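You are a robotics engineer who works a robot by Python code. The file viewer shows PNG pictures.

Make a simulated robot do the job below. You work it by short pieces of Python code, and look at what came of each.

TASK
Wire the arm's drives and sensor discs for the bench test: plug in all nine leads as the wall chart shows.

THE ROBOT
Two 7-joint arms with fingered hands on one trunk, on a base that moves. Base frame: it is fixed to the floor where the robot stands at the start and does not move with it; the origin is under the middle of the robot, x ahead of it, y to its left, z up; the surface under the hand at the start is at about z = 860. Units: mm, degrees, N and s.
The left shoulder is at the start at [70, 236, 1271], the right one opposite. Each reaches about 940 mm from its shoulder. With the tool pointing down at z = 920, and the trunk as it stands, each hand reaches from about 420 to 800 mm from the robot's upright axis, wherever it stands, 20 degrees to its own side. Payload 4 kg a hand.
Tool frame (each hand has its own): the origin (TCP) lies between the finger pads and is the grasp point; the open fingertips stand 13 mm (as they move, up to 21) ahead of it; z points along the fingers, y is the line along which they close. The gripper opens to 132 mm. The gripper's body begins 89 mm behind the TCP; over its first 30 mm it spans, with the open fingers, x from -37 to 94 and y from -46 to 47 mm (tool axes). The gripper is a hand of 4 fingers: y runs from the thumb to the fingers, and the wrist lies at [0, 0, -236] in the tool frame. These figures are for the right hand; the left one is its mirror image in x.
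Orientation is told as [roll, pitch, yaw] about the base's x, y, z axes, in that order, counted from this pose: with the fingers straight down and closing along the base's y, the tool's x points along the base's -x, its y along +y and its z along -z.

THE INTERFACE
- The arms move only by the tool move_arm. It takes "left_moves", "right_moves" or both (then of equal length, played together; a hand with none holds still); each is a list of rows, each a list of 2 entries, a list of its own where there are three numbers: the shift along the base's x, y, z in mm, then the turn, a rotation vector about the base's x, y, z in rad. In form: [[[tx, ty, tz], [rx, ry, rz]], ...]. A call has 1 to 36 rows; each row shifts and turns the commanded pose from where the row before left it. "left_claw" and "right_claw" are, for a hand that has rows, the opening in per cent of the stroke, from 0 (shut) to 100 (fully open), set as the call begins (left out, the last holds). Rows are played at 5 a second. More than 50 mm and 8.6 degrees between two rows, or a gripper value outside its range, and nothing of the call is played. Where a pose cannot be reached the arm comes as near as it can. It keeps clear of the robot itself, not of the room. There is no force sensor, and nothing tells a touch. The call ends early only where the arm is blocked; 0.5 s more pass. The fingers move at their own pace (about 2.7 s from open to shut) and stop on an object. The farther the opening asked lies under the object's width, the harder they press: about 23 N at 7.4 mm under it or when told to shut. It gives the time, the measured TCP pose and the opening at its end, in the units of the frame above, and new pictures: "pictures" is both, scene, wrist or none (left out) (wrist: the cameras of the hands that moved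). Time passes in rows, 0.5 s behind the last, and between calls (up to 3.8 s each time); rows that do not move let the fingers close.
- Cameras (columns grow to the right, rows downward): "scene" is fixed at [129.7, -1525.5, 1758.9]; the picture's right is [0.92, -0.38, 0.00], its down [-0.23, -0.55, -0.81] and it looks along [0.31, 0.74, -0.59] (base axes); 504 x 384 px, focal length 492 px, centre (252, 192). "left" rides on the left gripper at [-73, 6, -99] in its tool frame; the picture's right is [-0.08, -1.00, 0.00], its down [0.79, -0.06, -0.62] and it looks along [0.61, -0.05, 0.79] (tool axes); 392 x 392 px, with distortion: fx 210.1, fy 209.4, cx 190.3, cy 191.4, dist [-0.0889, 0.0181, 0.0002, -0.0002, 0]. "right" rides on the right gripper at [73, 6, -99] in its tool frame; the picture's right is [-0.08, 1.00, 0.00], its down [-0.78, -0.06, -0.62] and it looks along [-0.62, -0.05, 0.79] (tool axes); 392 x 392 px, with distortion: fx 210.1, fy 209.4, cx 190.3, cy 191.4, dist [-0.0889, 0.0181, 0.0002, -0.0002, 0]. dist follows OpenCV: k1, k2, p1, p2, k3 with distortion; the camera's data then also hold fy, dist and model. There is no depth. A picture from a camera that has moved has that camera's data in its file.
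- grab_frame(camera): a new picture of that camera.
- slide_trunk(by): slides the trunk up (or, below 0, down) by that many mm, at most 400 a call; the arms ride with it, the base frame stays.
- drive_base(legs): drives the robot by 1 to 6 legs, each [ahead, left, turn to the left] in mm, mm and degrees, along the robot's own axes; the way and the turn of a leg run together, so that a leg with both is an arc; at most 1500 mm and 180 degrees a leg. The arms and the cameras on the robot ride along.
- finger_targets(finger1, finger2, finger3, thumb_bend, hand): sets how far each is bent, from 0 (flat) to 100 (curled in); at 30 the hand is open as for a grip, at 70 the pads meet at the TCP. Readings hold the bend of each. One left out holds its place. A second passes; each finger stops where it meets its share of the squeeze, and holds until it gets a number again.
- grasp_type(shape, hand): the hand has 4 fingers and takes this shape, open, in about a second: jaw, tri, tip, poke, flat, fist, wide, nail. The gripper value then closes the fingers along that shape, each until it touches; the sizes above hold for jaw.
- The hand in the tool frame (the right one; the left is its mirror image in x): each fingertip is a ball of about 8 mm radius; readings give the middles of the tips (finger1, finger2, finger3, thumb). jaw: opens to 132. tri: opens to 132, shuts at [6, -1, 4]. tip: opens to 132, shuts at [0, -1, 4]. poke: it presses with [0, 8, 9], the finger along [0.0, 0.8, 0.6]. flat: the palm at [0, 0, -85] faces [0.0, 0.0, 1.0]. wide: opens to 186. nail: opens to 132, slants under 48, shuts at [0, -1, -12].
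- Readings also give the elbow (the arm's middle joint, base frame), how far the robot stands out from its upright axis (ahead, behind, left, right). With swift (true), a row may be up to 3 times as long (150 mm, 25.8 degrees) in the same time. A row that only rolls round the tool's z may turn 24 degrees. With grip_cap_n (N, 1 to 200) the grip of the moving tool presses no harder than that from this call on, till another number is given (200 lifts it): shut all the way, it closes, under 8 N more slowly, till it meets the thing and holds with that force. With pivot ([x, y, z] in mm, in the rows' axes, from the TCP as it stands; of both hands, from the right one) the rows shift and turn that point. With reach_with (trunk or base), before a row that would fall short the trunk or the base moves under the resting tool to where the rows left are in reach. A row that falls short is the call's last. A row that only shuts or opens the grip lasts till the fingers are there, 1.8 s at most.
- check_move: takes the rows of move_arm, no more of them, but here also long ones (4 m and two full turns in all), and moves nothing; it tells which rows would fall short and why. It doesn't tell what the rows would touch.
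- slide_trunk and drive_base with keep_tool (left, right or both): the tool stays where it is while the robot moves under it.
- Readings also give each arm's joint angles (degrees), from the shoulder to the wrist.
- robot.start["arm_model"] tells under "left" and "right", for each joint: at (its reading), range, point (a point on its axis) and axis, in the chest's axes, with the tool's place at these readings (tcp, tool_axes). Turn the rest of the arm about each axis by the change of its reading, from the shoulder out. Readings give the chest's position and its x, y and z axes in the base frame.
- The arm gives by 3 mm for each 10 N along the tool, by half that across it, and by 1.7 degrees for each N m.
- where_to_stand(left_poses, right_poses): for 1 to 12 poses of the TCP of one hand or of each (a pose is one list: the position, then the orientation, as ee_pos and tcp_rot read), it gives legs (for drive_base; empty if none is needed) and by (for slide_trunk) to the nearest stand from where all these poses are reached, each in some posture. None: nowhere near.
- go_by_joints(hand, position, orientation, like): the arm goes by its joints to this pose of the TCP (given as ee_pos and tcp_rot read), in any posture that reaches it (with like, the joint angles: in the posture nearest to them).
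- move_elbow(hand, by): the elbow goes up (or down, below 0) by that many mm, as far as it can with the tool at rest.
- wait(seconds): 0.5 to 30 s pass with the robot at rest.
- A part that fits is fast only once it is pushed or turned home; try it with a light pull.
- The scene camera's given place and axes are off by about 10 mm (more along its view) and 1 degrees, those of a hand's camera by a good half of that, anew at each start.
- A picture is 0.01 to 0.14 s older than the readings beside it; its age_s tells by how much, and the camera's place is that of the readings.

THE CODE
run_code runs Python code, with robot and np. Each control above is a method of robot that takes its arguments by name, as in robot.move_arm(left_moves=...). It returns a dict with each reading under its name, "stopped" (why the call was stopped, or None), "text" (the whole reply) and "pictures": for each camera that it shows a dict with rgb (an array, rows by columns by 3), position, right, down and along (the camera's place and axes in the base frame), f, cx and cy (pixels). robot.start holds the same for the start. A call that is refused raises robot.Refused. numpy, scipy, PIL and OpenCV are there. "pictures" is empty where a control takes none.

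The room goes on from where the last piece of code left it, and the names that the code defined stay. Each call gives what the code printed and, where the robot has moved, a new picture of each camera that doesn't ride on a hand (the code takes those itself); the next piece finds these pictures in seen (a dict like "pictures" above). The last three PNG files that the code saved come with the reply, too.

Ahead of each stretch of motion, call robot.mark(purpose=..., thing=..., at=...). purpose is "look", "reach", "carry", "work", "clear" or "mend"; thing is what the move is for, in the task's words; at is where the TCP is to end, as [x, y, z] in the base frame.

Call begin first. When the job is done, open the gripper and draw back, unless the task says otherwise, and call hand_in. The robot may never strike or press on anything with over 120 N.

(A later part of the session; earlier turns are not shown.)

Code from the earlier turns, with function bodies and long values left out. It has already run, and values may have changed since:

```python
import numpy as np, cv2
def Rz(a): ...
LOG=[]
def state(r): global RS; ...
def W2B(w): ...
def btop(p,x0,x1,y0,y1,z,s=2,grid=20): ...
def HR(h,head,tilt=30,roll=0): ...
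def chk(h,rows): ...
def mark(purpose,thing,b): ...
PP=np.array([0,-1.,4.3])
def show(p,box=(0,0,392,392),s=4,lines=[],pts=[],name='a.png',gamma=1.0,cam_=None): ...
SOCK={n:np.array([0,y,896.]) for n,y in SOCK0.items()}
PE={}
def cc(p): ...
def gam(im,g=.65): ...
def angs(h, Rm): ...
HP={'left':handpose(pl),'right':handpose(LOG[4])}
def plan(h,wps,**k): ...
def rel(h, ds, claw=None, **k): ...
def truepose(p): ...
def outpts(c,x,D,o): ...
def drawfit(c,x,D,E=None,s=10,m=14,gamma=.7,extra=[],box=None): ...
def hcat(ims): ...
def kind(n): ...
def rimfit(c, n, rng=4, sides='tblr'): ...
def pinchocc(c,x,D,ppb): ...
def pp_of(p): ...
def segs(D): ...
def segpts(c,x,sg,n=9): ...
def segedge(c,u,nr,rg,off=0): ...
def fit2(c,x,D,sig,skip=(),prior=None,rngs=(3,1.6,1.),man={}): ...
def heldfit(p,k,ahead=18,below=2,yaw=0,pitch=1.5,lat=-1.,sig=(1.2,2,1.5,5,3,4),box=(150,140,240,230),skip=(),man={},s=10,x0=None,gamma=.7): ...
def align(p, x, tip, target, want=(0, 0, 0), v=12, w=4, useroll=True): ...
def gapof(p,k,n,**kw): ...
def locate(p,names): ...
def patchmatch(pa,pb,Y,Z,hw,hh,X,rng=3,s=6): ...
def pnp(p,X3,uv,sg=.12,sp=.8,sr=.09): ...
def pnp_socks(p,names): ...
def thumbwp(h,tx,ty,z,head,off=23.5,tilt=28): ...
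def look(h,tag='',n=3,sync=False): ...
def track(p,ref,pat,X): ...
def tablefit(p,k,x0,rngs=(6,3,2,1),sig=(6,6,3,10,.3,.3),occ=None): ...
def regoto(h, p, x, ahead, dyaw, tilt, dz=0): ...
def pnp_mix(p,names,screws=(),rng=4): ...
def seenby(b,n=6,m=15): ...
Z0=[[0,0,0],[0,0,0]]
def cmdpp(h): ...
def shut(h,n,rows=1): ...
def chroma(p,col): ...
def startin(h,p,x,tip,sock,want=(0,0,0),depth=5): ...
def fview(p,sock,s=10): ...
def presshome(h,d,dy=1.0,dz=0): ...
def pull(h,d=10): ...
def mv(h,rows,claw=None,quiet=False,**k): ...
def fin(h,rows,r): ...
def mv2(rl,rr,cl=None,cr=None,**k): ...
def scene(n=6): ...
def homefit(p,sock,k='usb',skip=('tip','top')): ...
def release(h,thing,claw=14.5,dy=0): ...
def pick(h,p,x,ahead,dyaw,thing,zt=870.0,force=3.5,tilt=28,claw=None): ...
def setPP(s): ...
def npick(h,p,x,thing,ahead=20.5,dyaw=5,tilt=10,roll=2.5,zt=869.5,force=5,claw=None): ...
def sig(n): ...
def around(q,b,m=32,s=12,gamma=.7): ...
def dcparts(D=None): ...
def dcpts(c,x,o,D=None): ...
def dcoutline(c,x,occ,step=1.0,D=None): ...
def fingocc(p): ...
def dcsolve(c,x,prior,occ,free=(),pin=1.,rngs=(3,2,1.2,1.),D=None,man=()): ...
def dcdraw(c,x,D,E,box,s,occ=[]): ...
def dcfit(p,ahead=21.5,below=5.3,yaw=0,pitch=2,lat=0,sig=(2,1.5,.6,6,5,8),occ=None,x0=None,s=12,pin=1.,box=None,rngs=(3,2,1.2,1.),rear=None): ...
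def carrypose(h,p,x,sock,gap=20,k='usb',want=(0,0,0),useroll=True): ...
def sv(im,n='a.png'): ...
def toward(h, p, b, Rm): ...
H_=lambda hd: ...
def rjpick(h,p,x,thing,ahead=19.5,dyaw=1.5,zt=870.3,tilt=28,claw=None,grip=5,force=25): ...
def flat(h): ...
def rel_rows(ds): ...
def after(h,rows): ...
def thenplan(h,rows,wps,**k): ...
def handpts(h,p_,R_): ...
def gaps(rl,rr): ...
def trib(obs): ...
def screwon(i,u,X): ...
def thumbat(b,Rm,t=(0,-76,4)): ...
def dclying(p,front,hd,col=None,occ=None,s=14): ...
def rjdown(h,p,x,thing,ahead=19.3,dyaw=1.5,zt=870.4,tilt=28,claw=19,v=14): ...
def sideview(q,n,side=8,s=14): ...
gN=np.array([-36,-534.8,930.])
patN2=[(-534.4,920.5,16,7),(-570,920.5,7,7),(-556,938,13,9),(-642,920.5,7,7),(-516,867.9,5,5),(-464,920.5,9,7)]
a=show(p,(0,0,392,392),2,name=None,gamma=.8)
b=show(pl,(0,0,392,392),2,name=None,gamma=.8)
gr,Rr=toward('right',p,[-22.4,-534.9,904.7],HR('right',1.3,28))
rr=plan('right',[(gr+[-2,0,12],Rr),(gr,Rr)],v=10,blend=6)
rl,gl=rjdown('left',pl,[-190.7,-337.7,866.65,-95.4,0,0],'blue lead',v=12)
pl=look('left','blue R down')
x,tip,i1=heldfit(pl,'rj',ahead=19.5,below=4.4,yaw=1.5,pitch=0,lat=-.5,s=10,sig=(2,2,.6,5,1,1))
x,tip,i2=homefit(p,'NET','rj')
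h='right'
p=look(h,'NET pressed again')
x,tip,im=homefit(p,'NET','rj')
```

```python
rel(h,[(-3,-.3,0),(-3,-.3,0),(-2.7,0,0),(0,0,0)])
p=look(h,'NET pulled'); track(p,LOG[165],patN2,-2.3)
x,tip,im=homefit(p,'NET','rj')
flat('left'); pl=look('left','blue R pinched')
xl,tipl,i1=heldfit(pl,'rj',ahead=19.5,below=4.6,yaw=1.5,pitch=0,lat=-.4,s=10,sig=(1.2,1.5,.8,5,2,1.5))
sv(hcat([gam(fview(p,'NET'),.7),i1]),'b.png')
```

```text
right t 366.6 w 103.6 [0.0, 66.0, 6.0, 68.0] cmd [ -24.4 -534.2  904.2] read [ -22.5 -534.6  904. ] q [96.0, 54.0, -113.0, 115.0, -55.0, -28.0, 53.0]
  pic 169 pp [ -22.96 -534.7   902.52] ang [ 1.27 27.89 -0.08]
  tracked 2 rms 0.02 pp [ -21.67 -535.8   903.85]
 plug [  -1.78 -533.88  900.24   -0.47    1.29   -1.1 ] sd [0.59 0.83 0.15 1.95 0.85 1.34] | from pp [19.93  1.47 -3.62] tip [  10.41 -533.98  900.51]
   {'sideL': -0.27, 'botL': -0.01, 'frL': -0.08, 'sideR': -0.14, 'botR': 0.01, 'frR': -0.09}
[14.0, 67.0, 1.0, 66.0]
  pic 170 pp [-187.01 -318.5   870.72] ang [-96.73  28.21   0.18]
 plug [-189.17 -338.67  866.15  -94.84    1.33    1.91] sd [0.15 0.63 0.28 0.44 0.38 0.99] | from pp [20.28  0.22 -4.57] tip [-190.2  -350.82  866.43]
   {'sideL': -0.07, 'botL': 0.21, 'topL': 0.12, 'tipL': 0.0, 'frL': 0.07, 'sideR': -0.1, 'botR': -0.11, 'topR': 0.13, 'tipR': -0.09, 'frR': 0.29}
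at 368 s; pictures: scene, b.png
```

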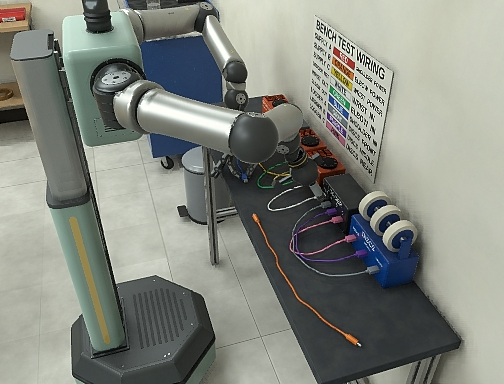

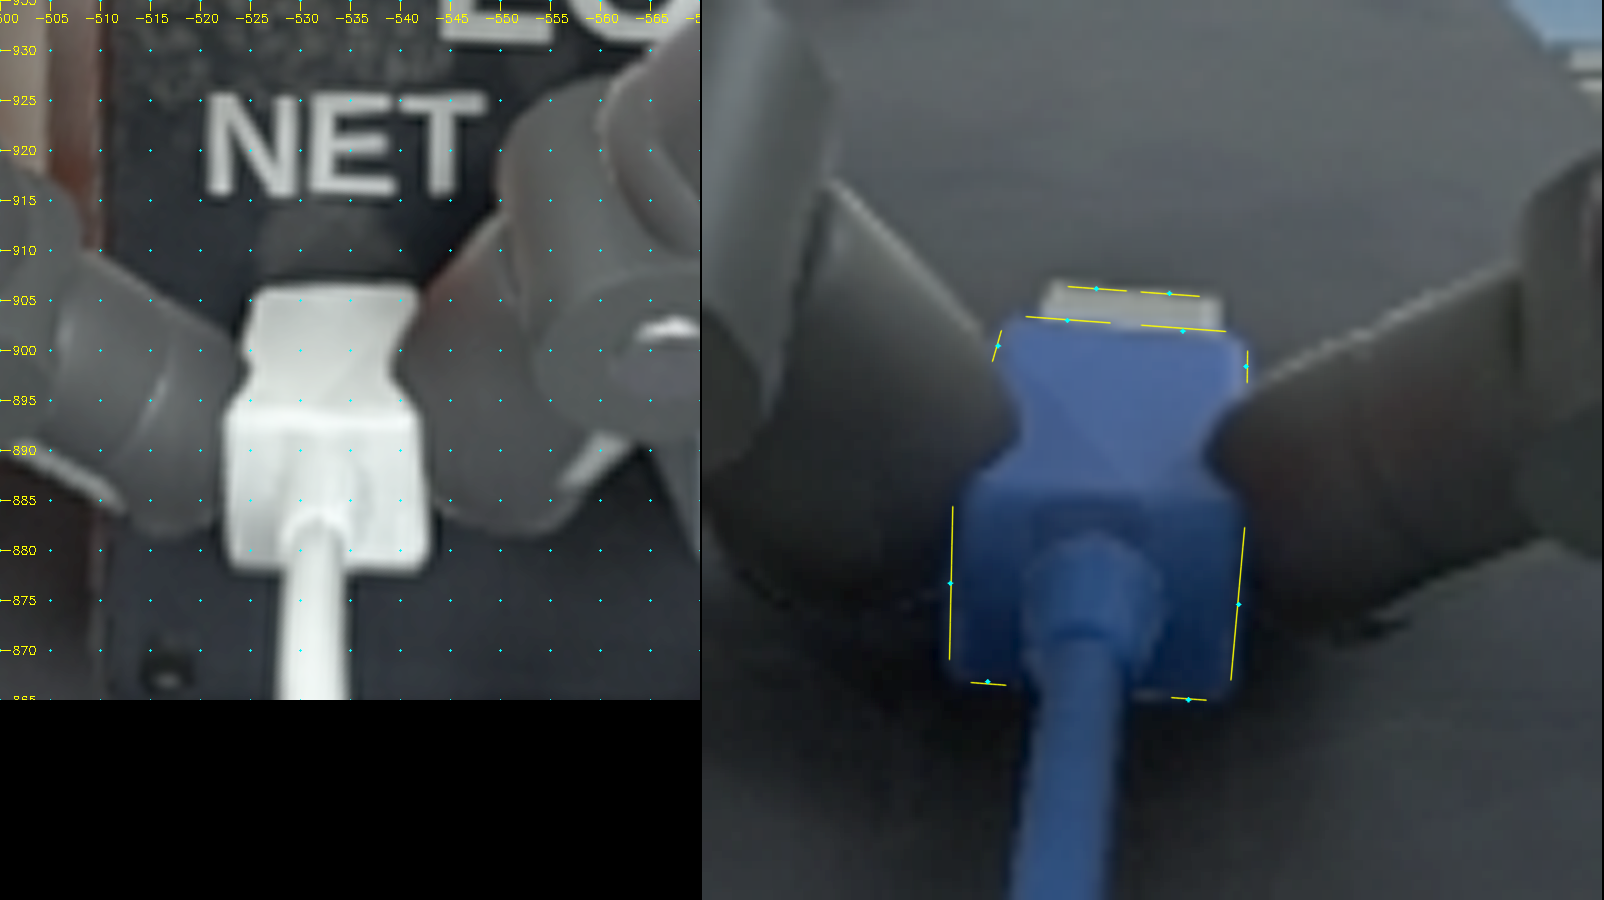

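```python
xl[5]=1.2
g,R2=carrypose('left',pl,xl,'EL_OUT',20,'rj'); print(g,angs('left',R2)); p0=cmdpp('left')
rl=plan('left',[(p0+[2,0,28],HP['left'][1]),([-150,-303,930],HR('left',-66,28)),([-80,-292,924],HR('left',-18,27)),(g,R2)],v=24,w=7,blend=14)
rr=thenplan('right',rel_rows([(1.5,.5,.5),(0,0,4),(-5,0,9),(-8,0,12)]),[([-80,-560,950],HR('right',18,26)),([-180,-580,945],HR('right',80,14,2)),([-210,-566,918],HR('right',100,10,2.5))],v=30,w=7.8,blend=20)
print(len(rl),len(rr)); gaps(rl,rr)
t=robot.check_move(left_moves=rl+[Z0]*(len(rr)-len(rl)),right_moves=rr+[Z0]*(len(rl)-len(rr)))['text']; print(t[:100])
```

```text
[ -55.45024801 -292.4908667   905.22958921] [-1.89447797 26.91661858 -1.06472296]
17 19
gaps [115, 115, 118, 123, 127, 122, 125, 114, 98, 80, 73, 86, 113, 139, 163, 169, 175, 169, 158, 154]
every row is in reach
left fingertips at the last pose, as now bent (base frame): [[684.0, -374.0, 9
at 368 s; pictures: scene
```

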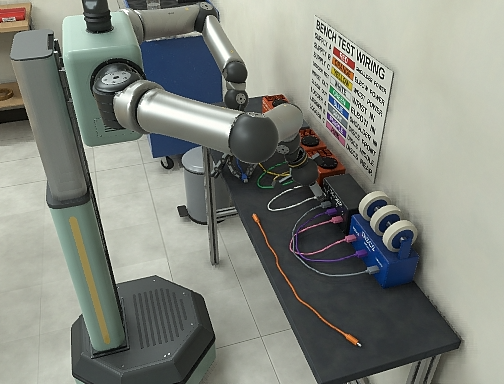

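```python
mark('carry','blue lead to ELBOW OUT',g)
mv2(rl,rr,None,19)
h='left'; p=look(h,'blue R at EL_OUT'); show(p,(0,0,392,392),3,name='a.png',gamma=.8)
nm,uv=pnp_mix(p,['EL_OUT','EL_P','SUP_C','SUP_B']); print(PE[p['i']].round(2))
x,tip,im=heldfit(p,'rj',ahead=20.3,below=4.8,yaw=1.5,pitch=0,lat=0,s=10,sig=(.8,1.5,.8,5,3,2),skip=('tip',)); sv(hcat([im,gam(fview(p,'EL_OUT'),.7)]),'b.png')
```

```text
left t 372.4 w 90.3 [14.0, 67.0, 3.0, 66.0] cmd [ -55.5 -292.5  905.2] read [ -56.2 -293.1  905.9] q [94.0, 8.0, -109.0, 102.0, -72.0, -28.0, 92.0]
right t 372.4 w 25.0 [1.0, 63.0, 1.0, 62.0] cmd [-210. -566.  918.] read [-210.2 -566.2  918.3] q [104.0, 68.0, -116.0, 125.0, -71.0, 6.0, -44.0]
  pic 171 pp [ -55.4  -293.    905.24] ang [-2.09 27.   -0.77]
  pnp {'EL_OUT': [0.01, 0.25], 'SUP_C': [0.13, -0.05], 'SUP_B': [-0.15, -0.17]} sd [0.32 0.17 0.21] pp [ -54.57 -292.76  905.27]
[ 0.85  0.18  0.03 -0.16  0.01  0.01]
 plug [ -33.51 -293.23  900.52   -0.17    2.33    1.61] sd [0.59 0.15 0.31 0.43 0.99 1.02] | from pp [21.07  0.29 -4.74] tip [ -21.32 -293.26  901.02]
   {'sideL': 0.08, 'botL': 0.04, 'topL': 0.07, 'frL': -0.14, 'sideR': 0.06, 'botR': -0.06, 'topR': 0.09}
at 372 s; pictures: scene, a.png, b.png
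```

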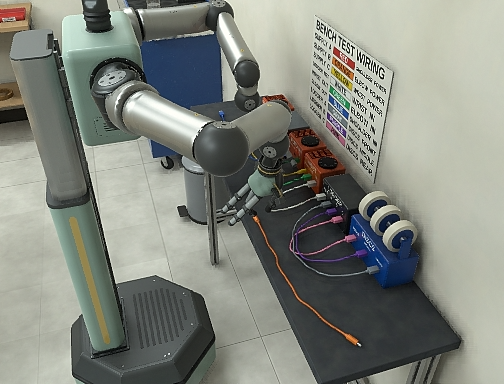

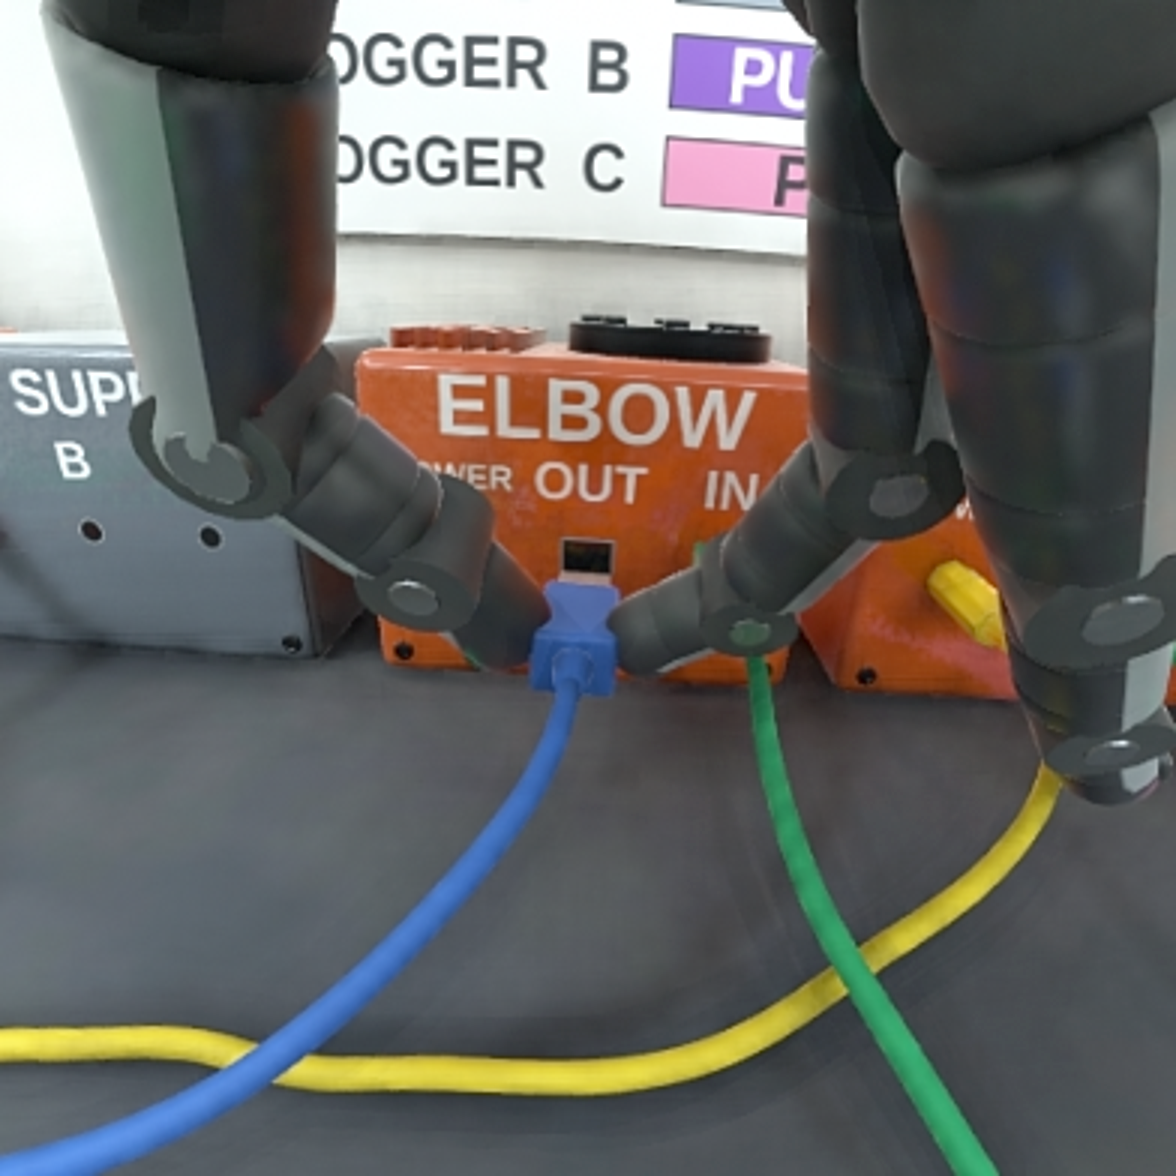

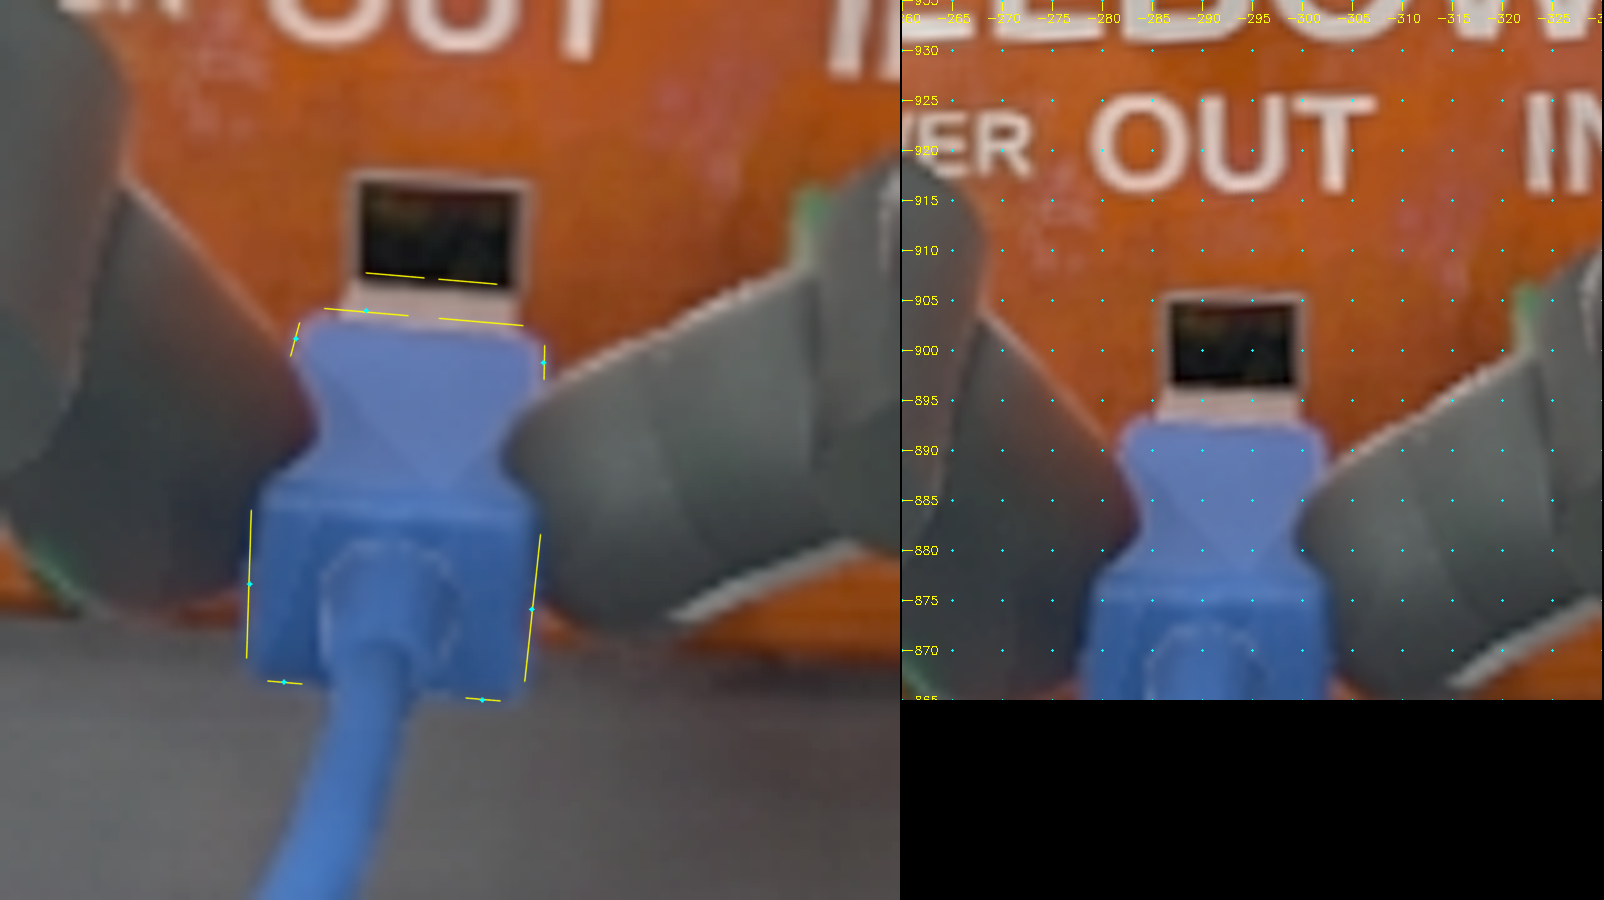

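```python
x,tip,im=heldfit(p,'rj',ahead=20.3,below=4.8,yaw=1.5,pitch=0,lat=0,s=10,sig=(.8,1.5,.8,5,3,2),man={'frL':(368,319),'frR':(480,329),'tipL':(395,287),'tipR':(468,294)})
assert abs(tip[2]-900.1)<.8 and abs(tip[1]+293.2)<.6
pref=p; mark('work','blue lead into ELBOW OUT',SOCK['EL_OUT']+[-21,0,5])
startin(h,p,x,tip+[0,0,.3],'EL_OUT',want=(-.3,0,0),depth=5)
p=look(h,'blue R started')
patEO=[(-293,920.5,15,7),(-270,938,18,9),(-305,938,18,9),(-188.8,900.2,6,6),(-152.8,900.2,6,6),(-207,867.8,5,5),(-375.8,867.8,5,5)]
track(p,pref,patEO,-3.1)
x,tip,im=heldfit(p,'rj',ahead=20.3,below=5,yaw=1.5,pitch=0,lat=0,s=10,skip=('tip',),sig=(.8,1.5,.8,5,3,2)); sv(hcat([im,gam(fview(p,'EL_OUT'),.7)]),'b.png')
```

```text
plug [ -33.97 -293.15  900.1     0.2     0.38    1.89] sd [0.52 0.13 0.25 0.41 0.34 0.88] | from pp [20.61  0.35 -5.16] tip [ -21.77 -293.11  900.19]
   {'sideL': 0.16, 'botL': 0.04, 'topL': -0.06, 'tipL': -0.02, 'frL': 0.02, 'sideR': 0.14, 'botR': -0.05, 'topR': -0.04, 'tipR': 0.03, 'frR': 0.03}
 tip shift [14.69  0.06 -0.28] turn [-1.89  0.39 -0.51]
left t 374.3 w 90.3 [14.0, 67.0, 3.0, 66.0] cmd [ -31.7 -292.   905.1] read [ -32.3 -291.8  903.5] q [93.0, 10.0, -108.0, 99.0, -67.0, -26.0, 85.0]
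  pic 172 pp [ -32.62 -290.94  903.91] ang [-2.59 26.58 -2.92]
  tracked 5 rms 0.04 pp [ -31.84 -292.14  905.64]
 plug [ -11.73 -292.94  900.55   -0.23   -0.35    0.37] sd [0.51 0.13 0.25 0.36 0.69 0.82] | from pp [20.12  0.12 -5.09] tip [   0.47 -292.99  900.48]
   {'sideL': -0.02, 'botL': 0.01, 'topL': -0.01, 'frL': 0.01, 'sideR': -0.02, 'botR': -0.01, 'topR': -0.01, 'frR': 0.02}
at 374 s; pictures: scene, b.png
```

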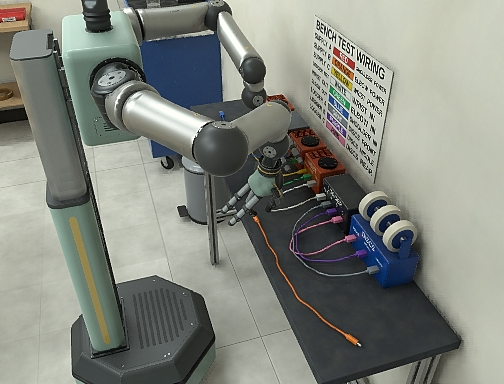

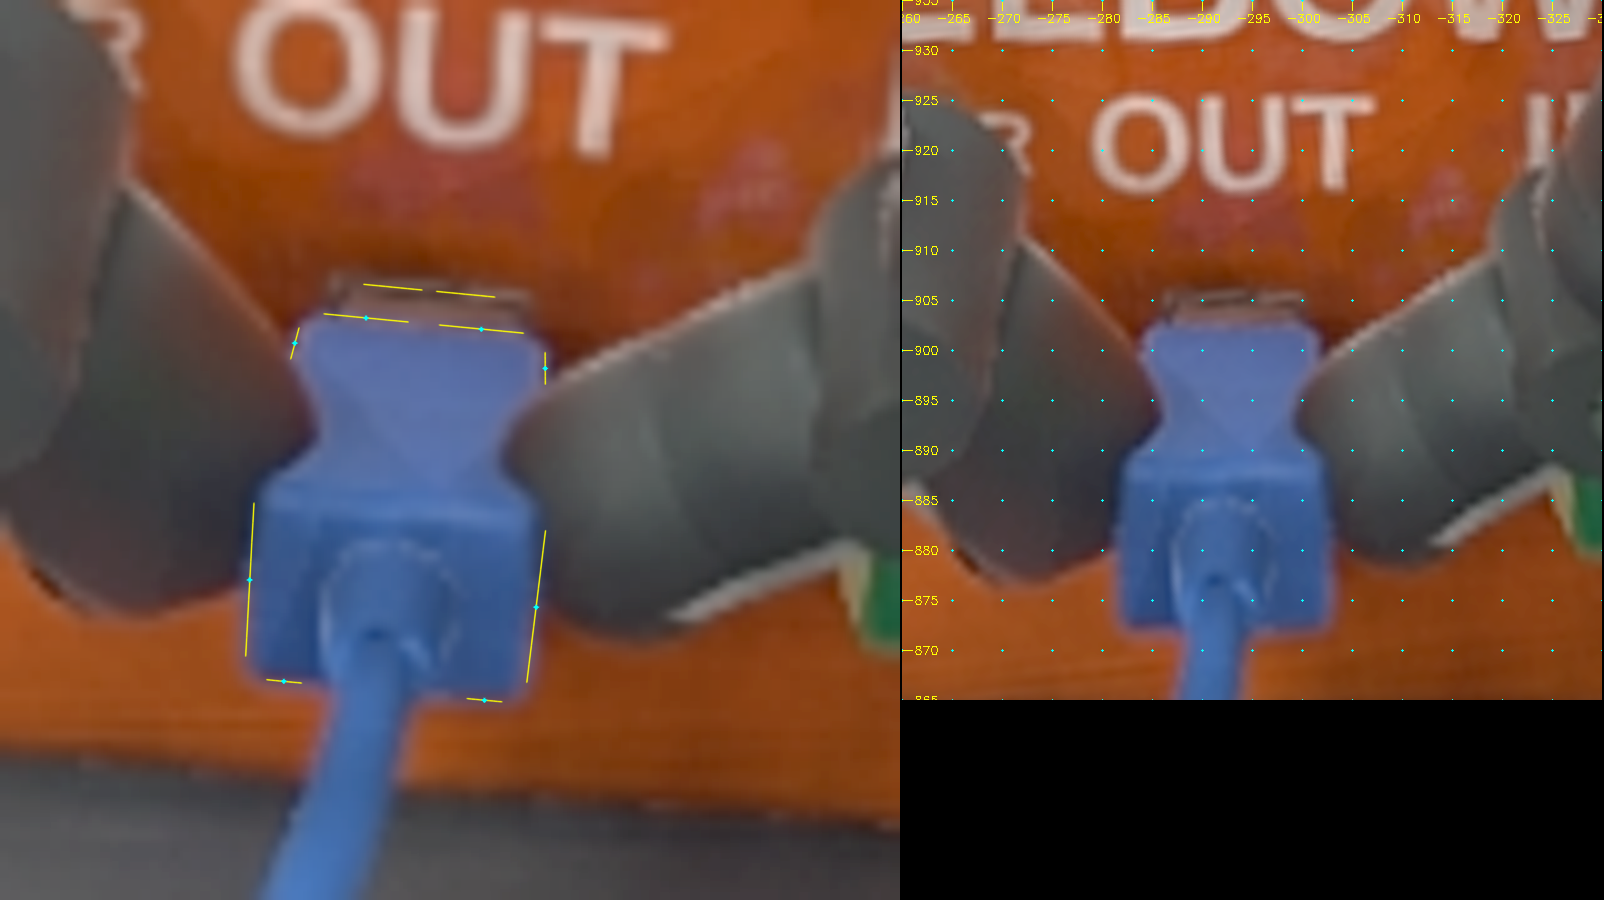

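```python
presshome(h,14.5,dy=0,dz=-.3)
p=look(h,'blue R pressed'); track(p,pref,patEO,-3.1)
x,tip,im=homefit(p,'EL_OUT','rj'); sv(hcat([im,gam(fview(p,'EL_OUT'),.7)]),'b.png')
```

```text
left t 376.4 w 90.3 [14.0, 68.0, 3.0, 66.0] cmd [ -17.2 -292.   904.8] read [ -22.8 -292.1  903.9] q [93.0, 10.0, -108.0, 97.0, -66.0, -25.0, 83.0]
  pic 173 pp [ -22.53 -291.8   904.23] ang [-2.71 26.44 -2.71]
  tracked 5 rms 0.05 pp [ -21.28 -292.42  905.22]
 plug [  -1.83 -293.1   900.29    0.01    0.14    0.23] sd [0.53 0.79 0.16 1.87 0.84 1.37] | from pp [19.46  0.26 -4.93] tip [  10.37 -293.09  900.32]
   {'sideL': -0.14, 'botL': 0.0, 'frL': -0.11, 'sideR': -0.15, 'botR': -0.01, 'frR': -0.2}
at 376 s; pictures: scene, b.png
```

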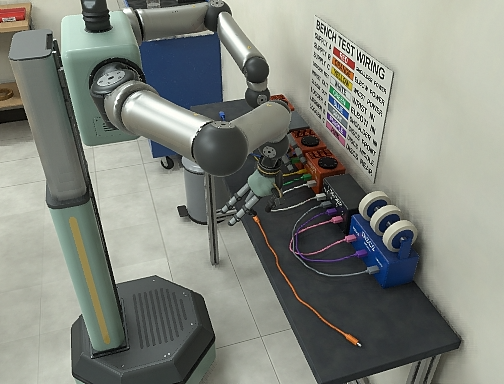

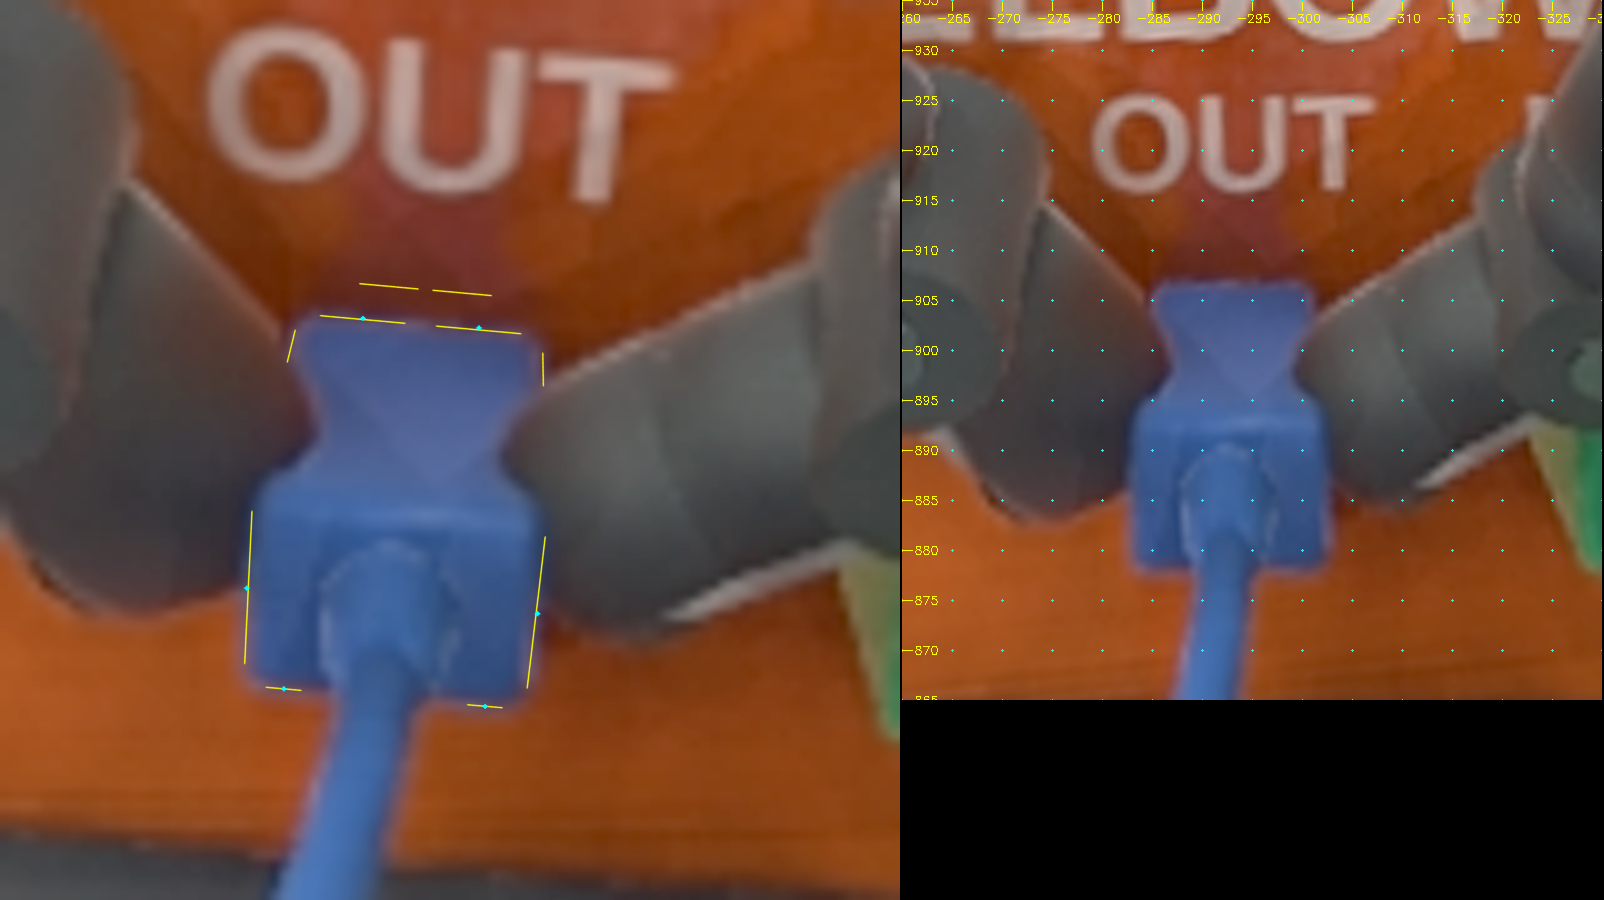

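```python
pull(h,8)
p=look(h,'blue R pulled'); track(p,pref,patEO,-3.1)
x,tip,im=homefit(p,'EL_OUT','rj')
mark('reach','orange lead',[-214,-540,871])
state(robot.grasp_type(shape='nail',hand='right')); setPP('nail')
pr=look('right','over orange L')
xo,io=dclying(pr,(-214.5,-519),93,occ=[])
sv(hcat([gam(fview(p,'EL_OUT'),.7),io]),'b.png'); show(pr,(0,0,392,392),3,name='a.png',gamma=.8)
```

```text
left t 377.3 w 90.3 [14.0, 68.0, 3.0, 66.0] cmd [ -25.2 -293.   904.8] read [ -22.9 -292.9  903.9] q [93.0, 10.0, -108.0, 98.0, -67.0, -26.0, 84.0]
  pic 174 pp [ -22.99 -292.49  903.96] ang [-2.57 26.71 -2.88]
  tracked 5 rms 0.04 pp [ -22.31 -292.59  905.24]
 plug [  -1.41 -293.18  900.23    0.05    1.22    0.2 ] sd [0.49 0.79 0.14 1.87 0.8  1.36] | from pp [20.91  0.35 -5.01] tip [  10.79 -293.17  900.49]
   {'sideL': 0.0, 'botL': 0.01, 'frL': -0.0, 'sideR': -0.0, 'botR': -0.01, 'frR': -0.09}
  pic 175 pp [-208.95 -570.05  933.27] ang [99.77 10.01  2.68]
 lying [-215.96 -520.12  866.45   92.43   -0.04    2.  ] [0.15 0.26 0.05 0.52 0.3  5.89]
at 378 s; pictures: scene, b.png, a.png
```

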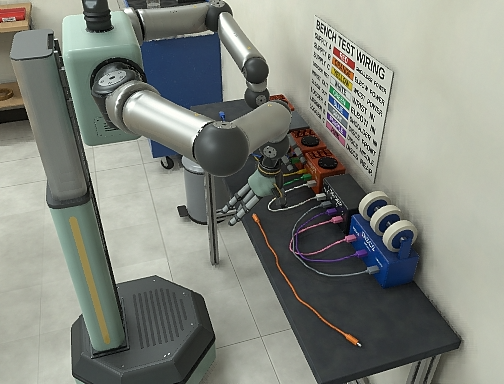

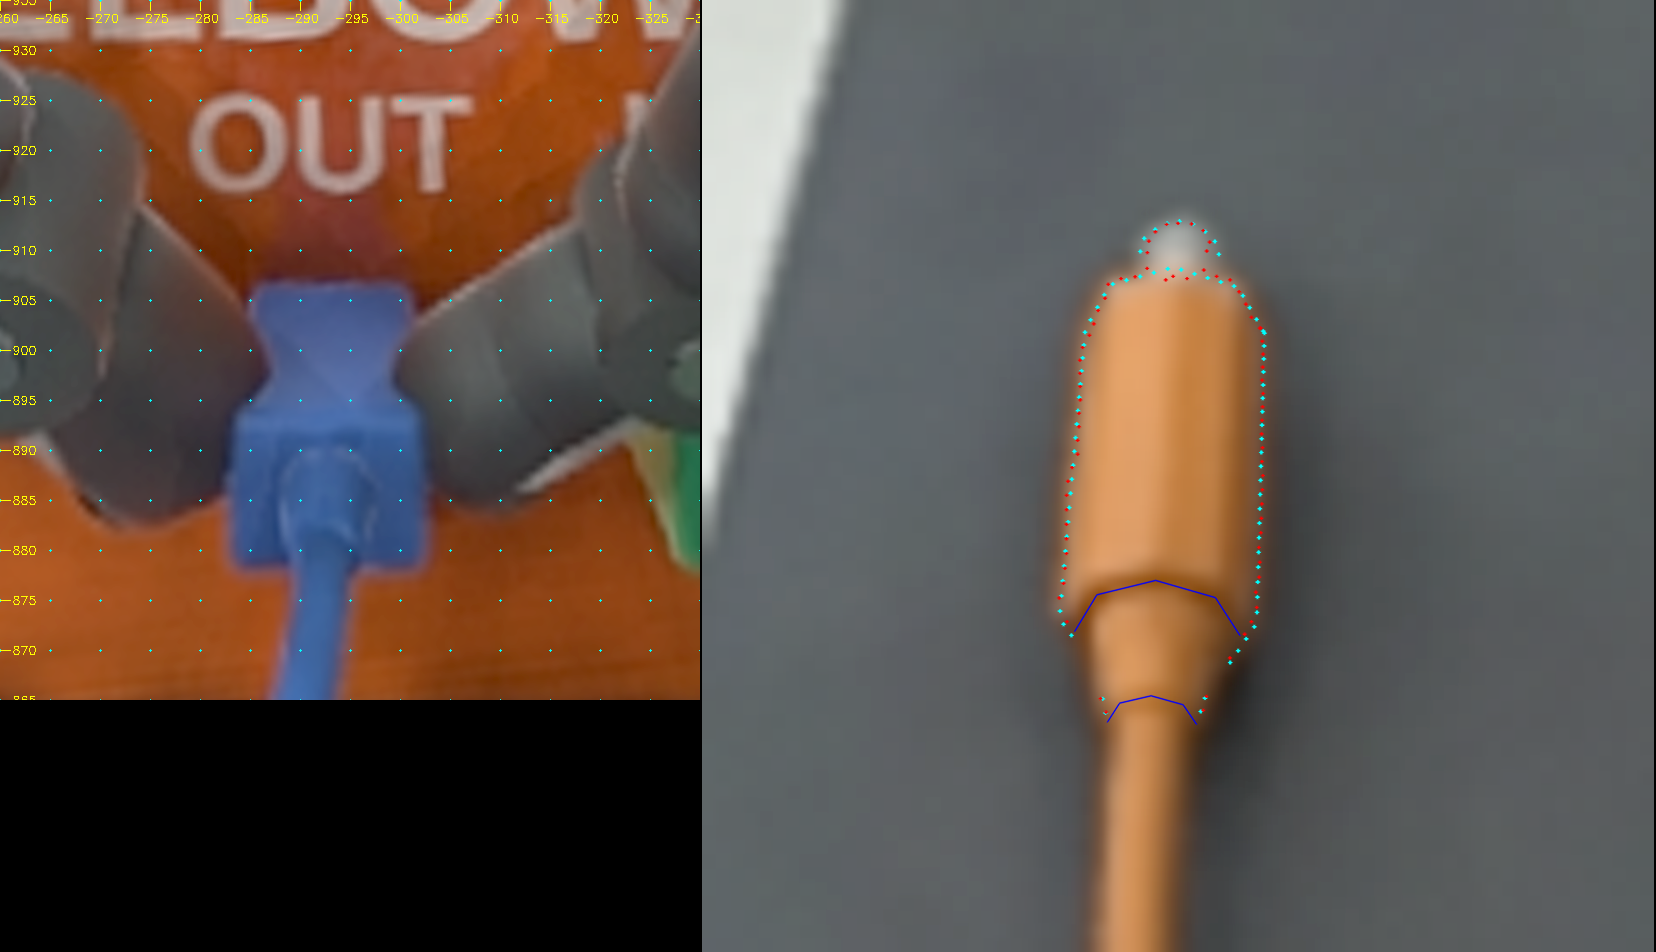

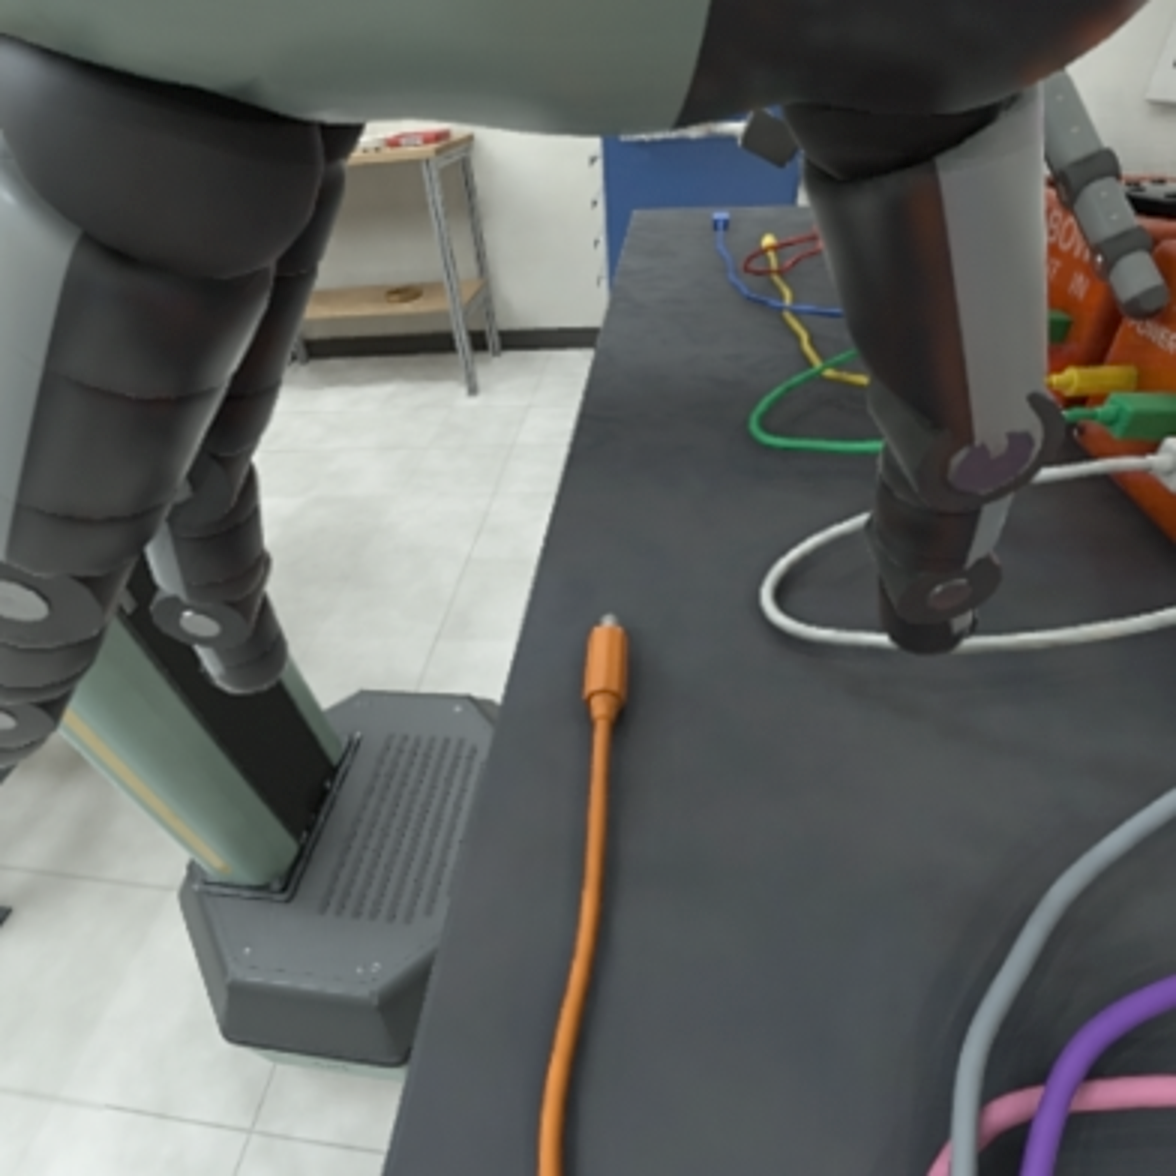

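```python
def nrows(h,p,x,ahead=20.7,dyaw=6,tilt=10,roll=2.5,zt=869.5,v=14,via=(0,0,14),out=0):
    s=1 if h=='left' else -1; x=np.array(x,float); hd=x[3]-s*dyaw
    tp,Rt=truepose(p); pb=pp_of(p); want=x[:3]+Rz(x[3])@[-ahead,0,0]+Rz(hd)@[0,(.6-out)*s,0]; want[2]=zt
    R2=HR(h,hd,tilt,-s*roll)@Rt.T@HP[h][1]; g=cmdpp(h)+want-pb
    return plan(h,[(g+Rz(x[3])@via,R2),(g,R2)],v=v,blend=6),g
setPP('tip')
rl=thenplan('left',rel_rows([(2,0,1),(-1,0,5),(-5,0,9),(-8,0,12)]),[([-70,-240,965],HR('left',-4,28)),([-105,185,1010],HR('left',-25,24))],v=46,w=7.5,blend=25)
setPP('nail')
rr,g=nrows('right',pr,xo,v=5.6,via=(-3,0,24)); print(len(rl),len(rr)); gaps(rl,rr)
print(robot.check_move(left_moves=rl+[Z0]*(len(rr)-len(rl)),right_moves=rr+[Z0]*(len(rl)-len(rr)))['text'][:60])
mark('reach','orange lead',g)
mv2(rl,rr,19,17)
h='right'; p=look(h,'orange L down'); print(p['tips'])
x,im=dclying(p,xo[:2],xo[3]); print('rel',(Rz(-x[3])@(x[:3]-pp_of(p))).round(2)); sv(im,'b.png')
```

```text
17 15
gaps [164, 164, 159, 153, 147, 157, 182, 213, 249, 287, 327, 369, 408, 449, 490, 532, 566, 581]
every row is in reach
left fingertips at the last pose, as n
left t 382.7 w 25.7 [1.0, 63.0, 2.0, 62.0] cmd [-110.9  188.  1024.9] read [-110.6  190.5 1024.1] q [109.0, 90.0, -104.0, 112.0, -71.0, 3.0, -2.0]
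right t 382.7 w 23.1 [2.0, 69.0, 4.0, 52.0] cmd [-214.2 -539.3  870.3] read [-214.8 -540.2  870.4] q [97.0, 63.0, -121.0, 123.0, -61.0, -2.0, -42.0]
  pic 176 pp [-215.11 -540.12  869.65] ang [98.76  9.86  2.33]
[[ 23.1 100.1 -10.1]
 [ -0.4  20.5 -11.6]
 [-22.4  98.3  -9.7]
 [  0.6 -21.3 -12. ]]
 lying [-215.92 -520.3   866.46   92.94   -3.35   22.83] [0.14 0.24 0.05 0.37 0.9  2.69]
rel [19.84 -0.2  -3.19]
at 383 s; pictures: scene, b.png
```

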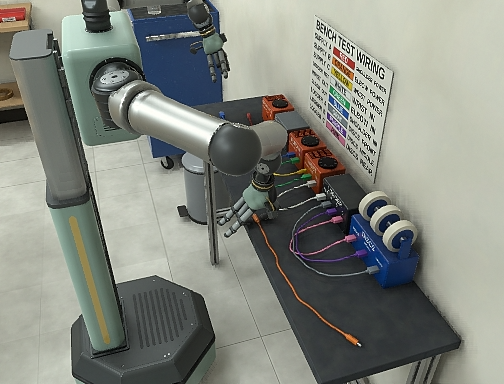

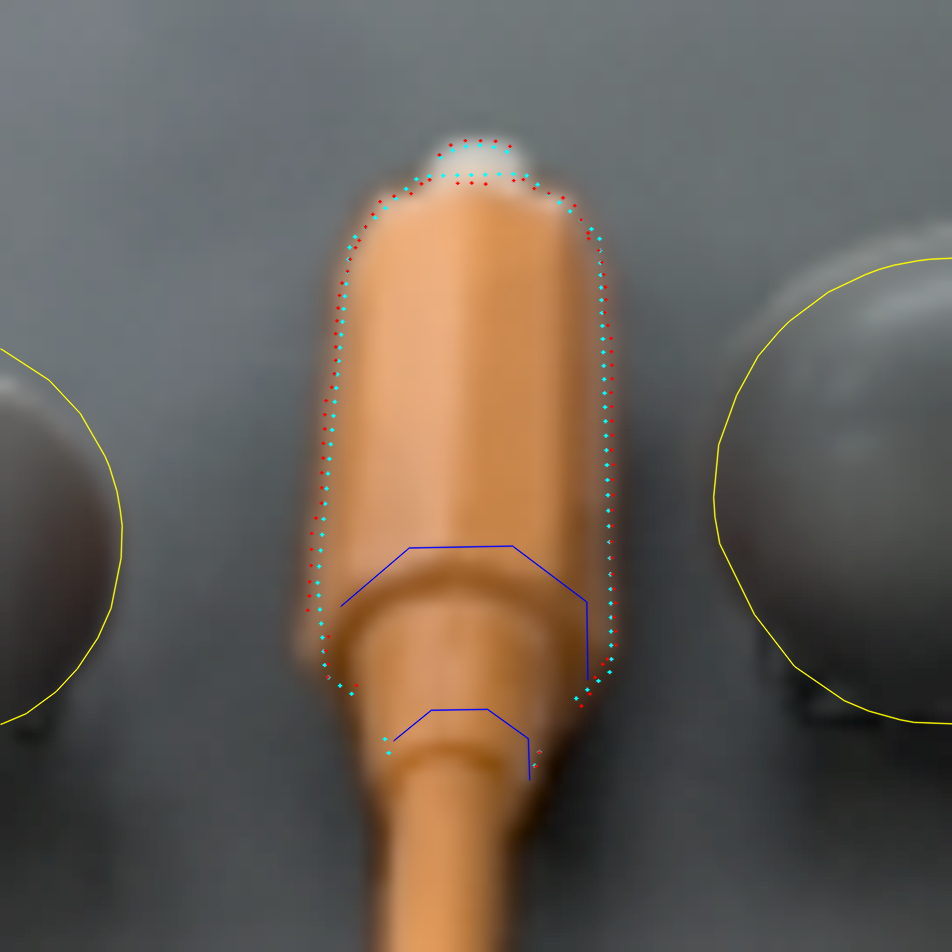

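```python
h='right'; setPP('nail'); print(PP, cmdpp(h))
shut(h,5)
mark('carry','orange lead plug',SOCK['SUP_B']+[-45,0,5])
rel(h,[(0,0,4),(0,0,4.5)])
shut(h,20); flat(h)
p=look(h)
x,tip,im=dcfit(p,ahead=20,below=4.3,yaw=-2.5,pitch=2,lat=-.5)
sv(hcat([im,show(p,(0,0,392,392),3,name=None,gamma=.7)]))
```

```text
[  0.   -1.2 -12. ] [-214.16746816 -539.29260139  870.254376  ]
right t 384.2 w 7.8 [9.0, 74.0, 8.0, 89.0] cmd [-214.2 -539.3  870.3] read [-215.  -540.4  870.1] q [97.0, 63.0, -121.0, 123.0, -61.0, -2.0, -42.0]
right t 385.1 w 6.6 [20.0, 74.0, 12.0, 90.0] cmd [-214.2 -539.3  878.8] read [-214.9 -539.6  878.9] q [98.0, 63.0, -120.0, 124.0, -62.0, -2.0, -41.0]
right t 385.8 w 5.4 [24.0, 74.0, 16.0, 90.0] cmd [-214.2 -539.3  878.8] read [-214.8 -539.7  878.8] q [98.0, 63.0, -120.0, 124.0, -62.0, -2.0, -41.0]
[3.0, 74.0, 2.0, 90.0]
  pic 177 pp [-214.86 -540.4   878.36] ang [98.74  9.94  2.38]
 plug [-217.48 -519.35  875.43   95.38    3.36] sd [0.12 0.61 0.41 0.31 0.77] | ahead,lat,up [20.99  0.64 -4.17] yaw -3.4 tip [-218.29 -510.71  875.94]
at 387 s; pictures: scene, a.png
```

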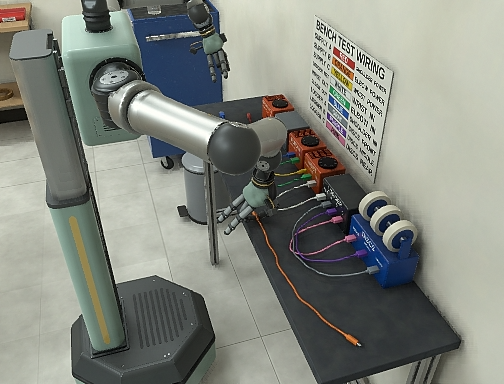

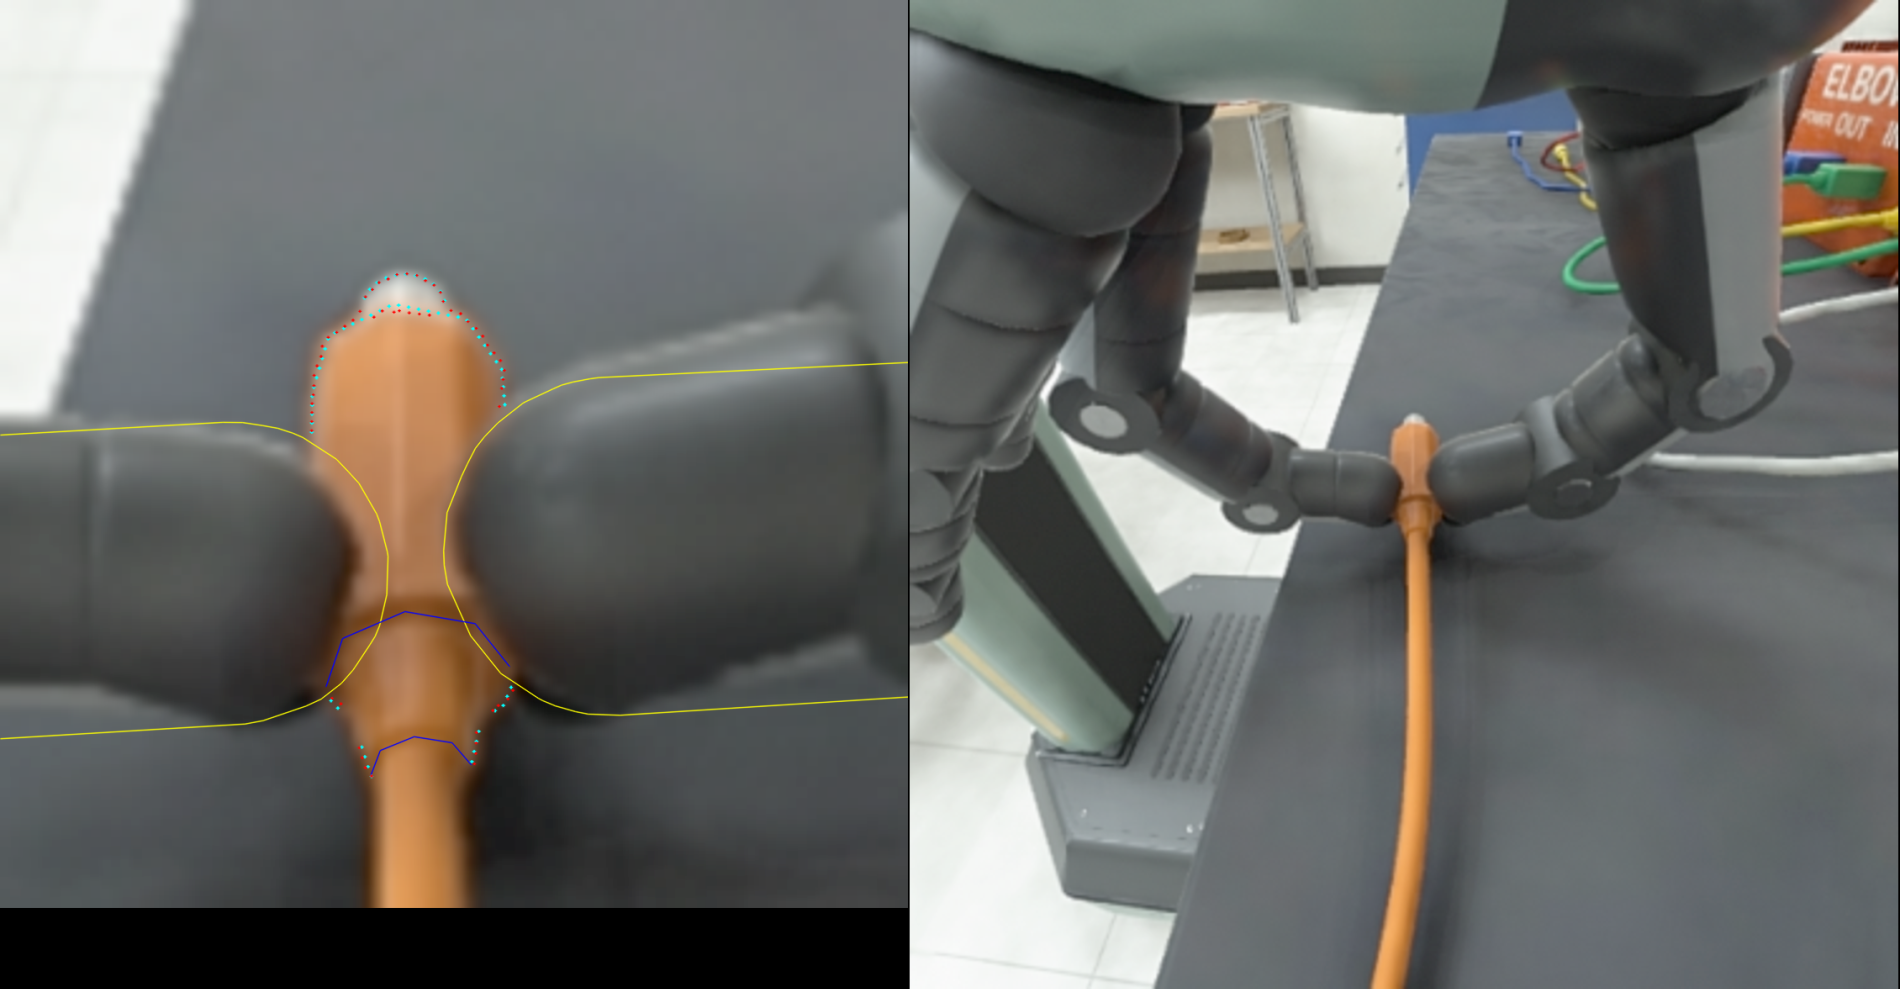

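```python
b,R2=carrypose(h,p,x,'SUP_B',20,'dc',want=(3.2,2,5.6)); print(b.round(1),angs(h,R2).round(1))
b,R2=toward(h,p,b,R2)
wps=[(np.array([-208,-490,915.]),HR(h,92,10,3)),(np.array([-190,-330,935.]),HR(h,70,10,4)),(np.array([-150,-205,935.]),HR(h,35,10,6)),(b+[-28,-4,14],HR(h,10,10,8)),(b,R2)]
rows=plan(h,wps,v=30); chk(h,rows); gaps([],rows)
```

```text
[ -53.3 -155.5  903.2] [6.7 8.9 8. ]
18 every row is in reach
right fingertips at the last pose, as now bent (base frame): [[703.0, -50.0, 913.0], [730.0, -141.0, 904.0], [749.0, -48.0, 922.0], [730.0, -163.0, 903.0]]
gaps [580, 566, 542, 516, 488, 459, 431, 402, 374, 339, 299, 259, 222, 190, 169, 158, 159, 163, 166]
at 387 s; pictures: scene
```

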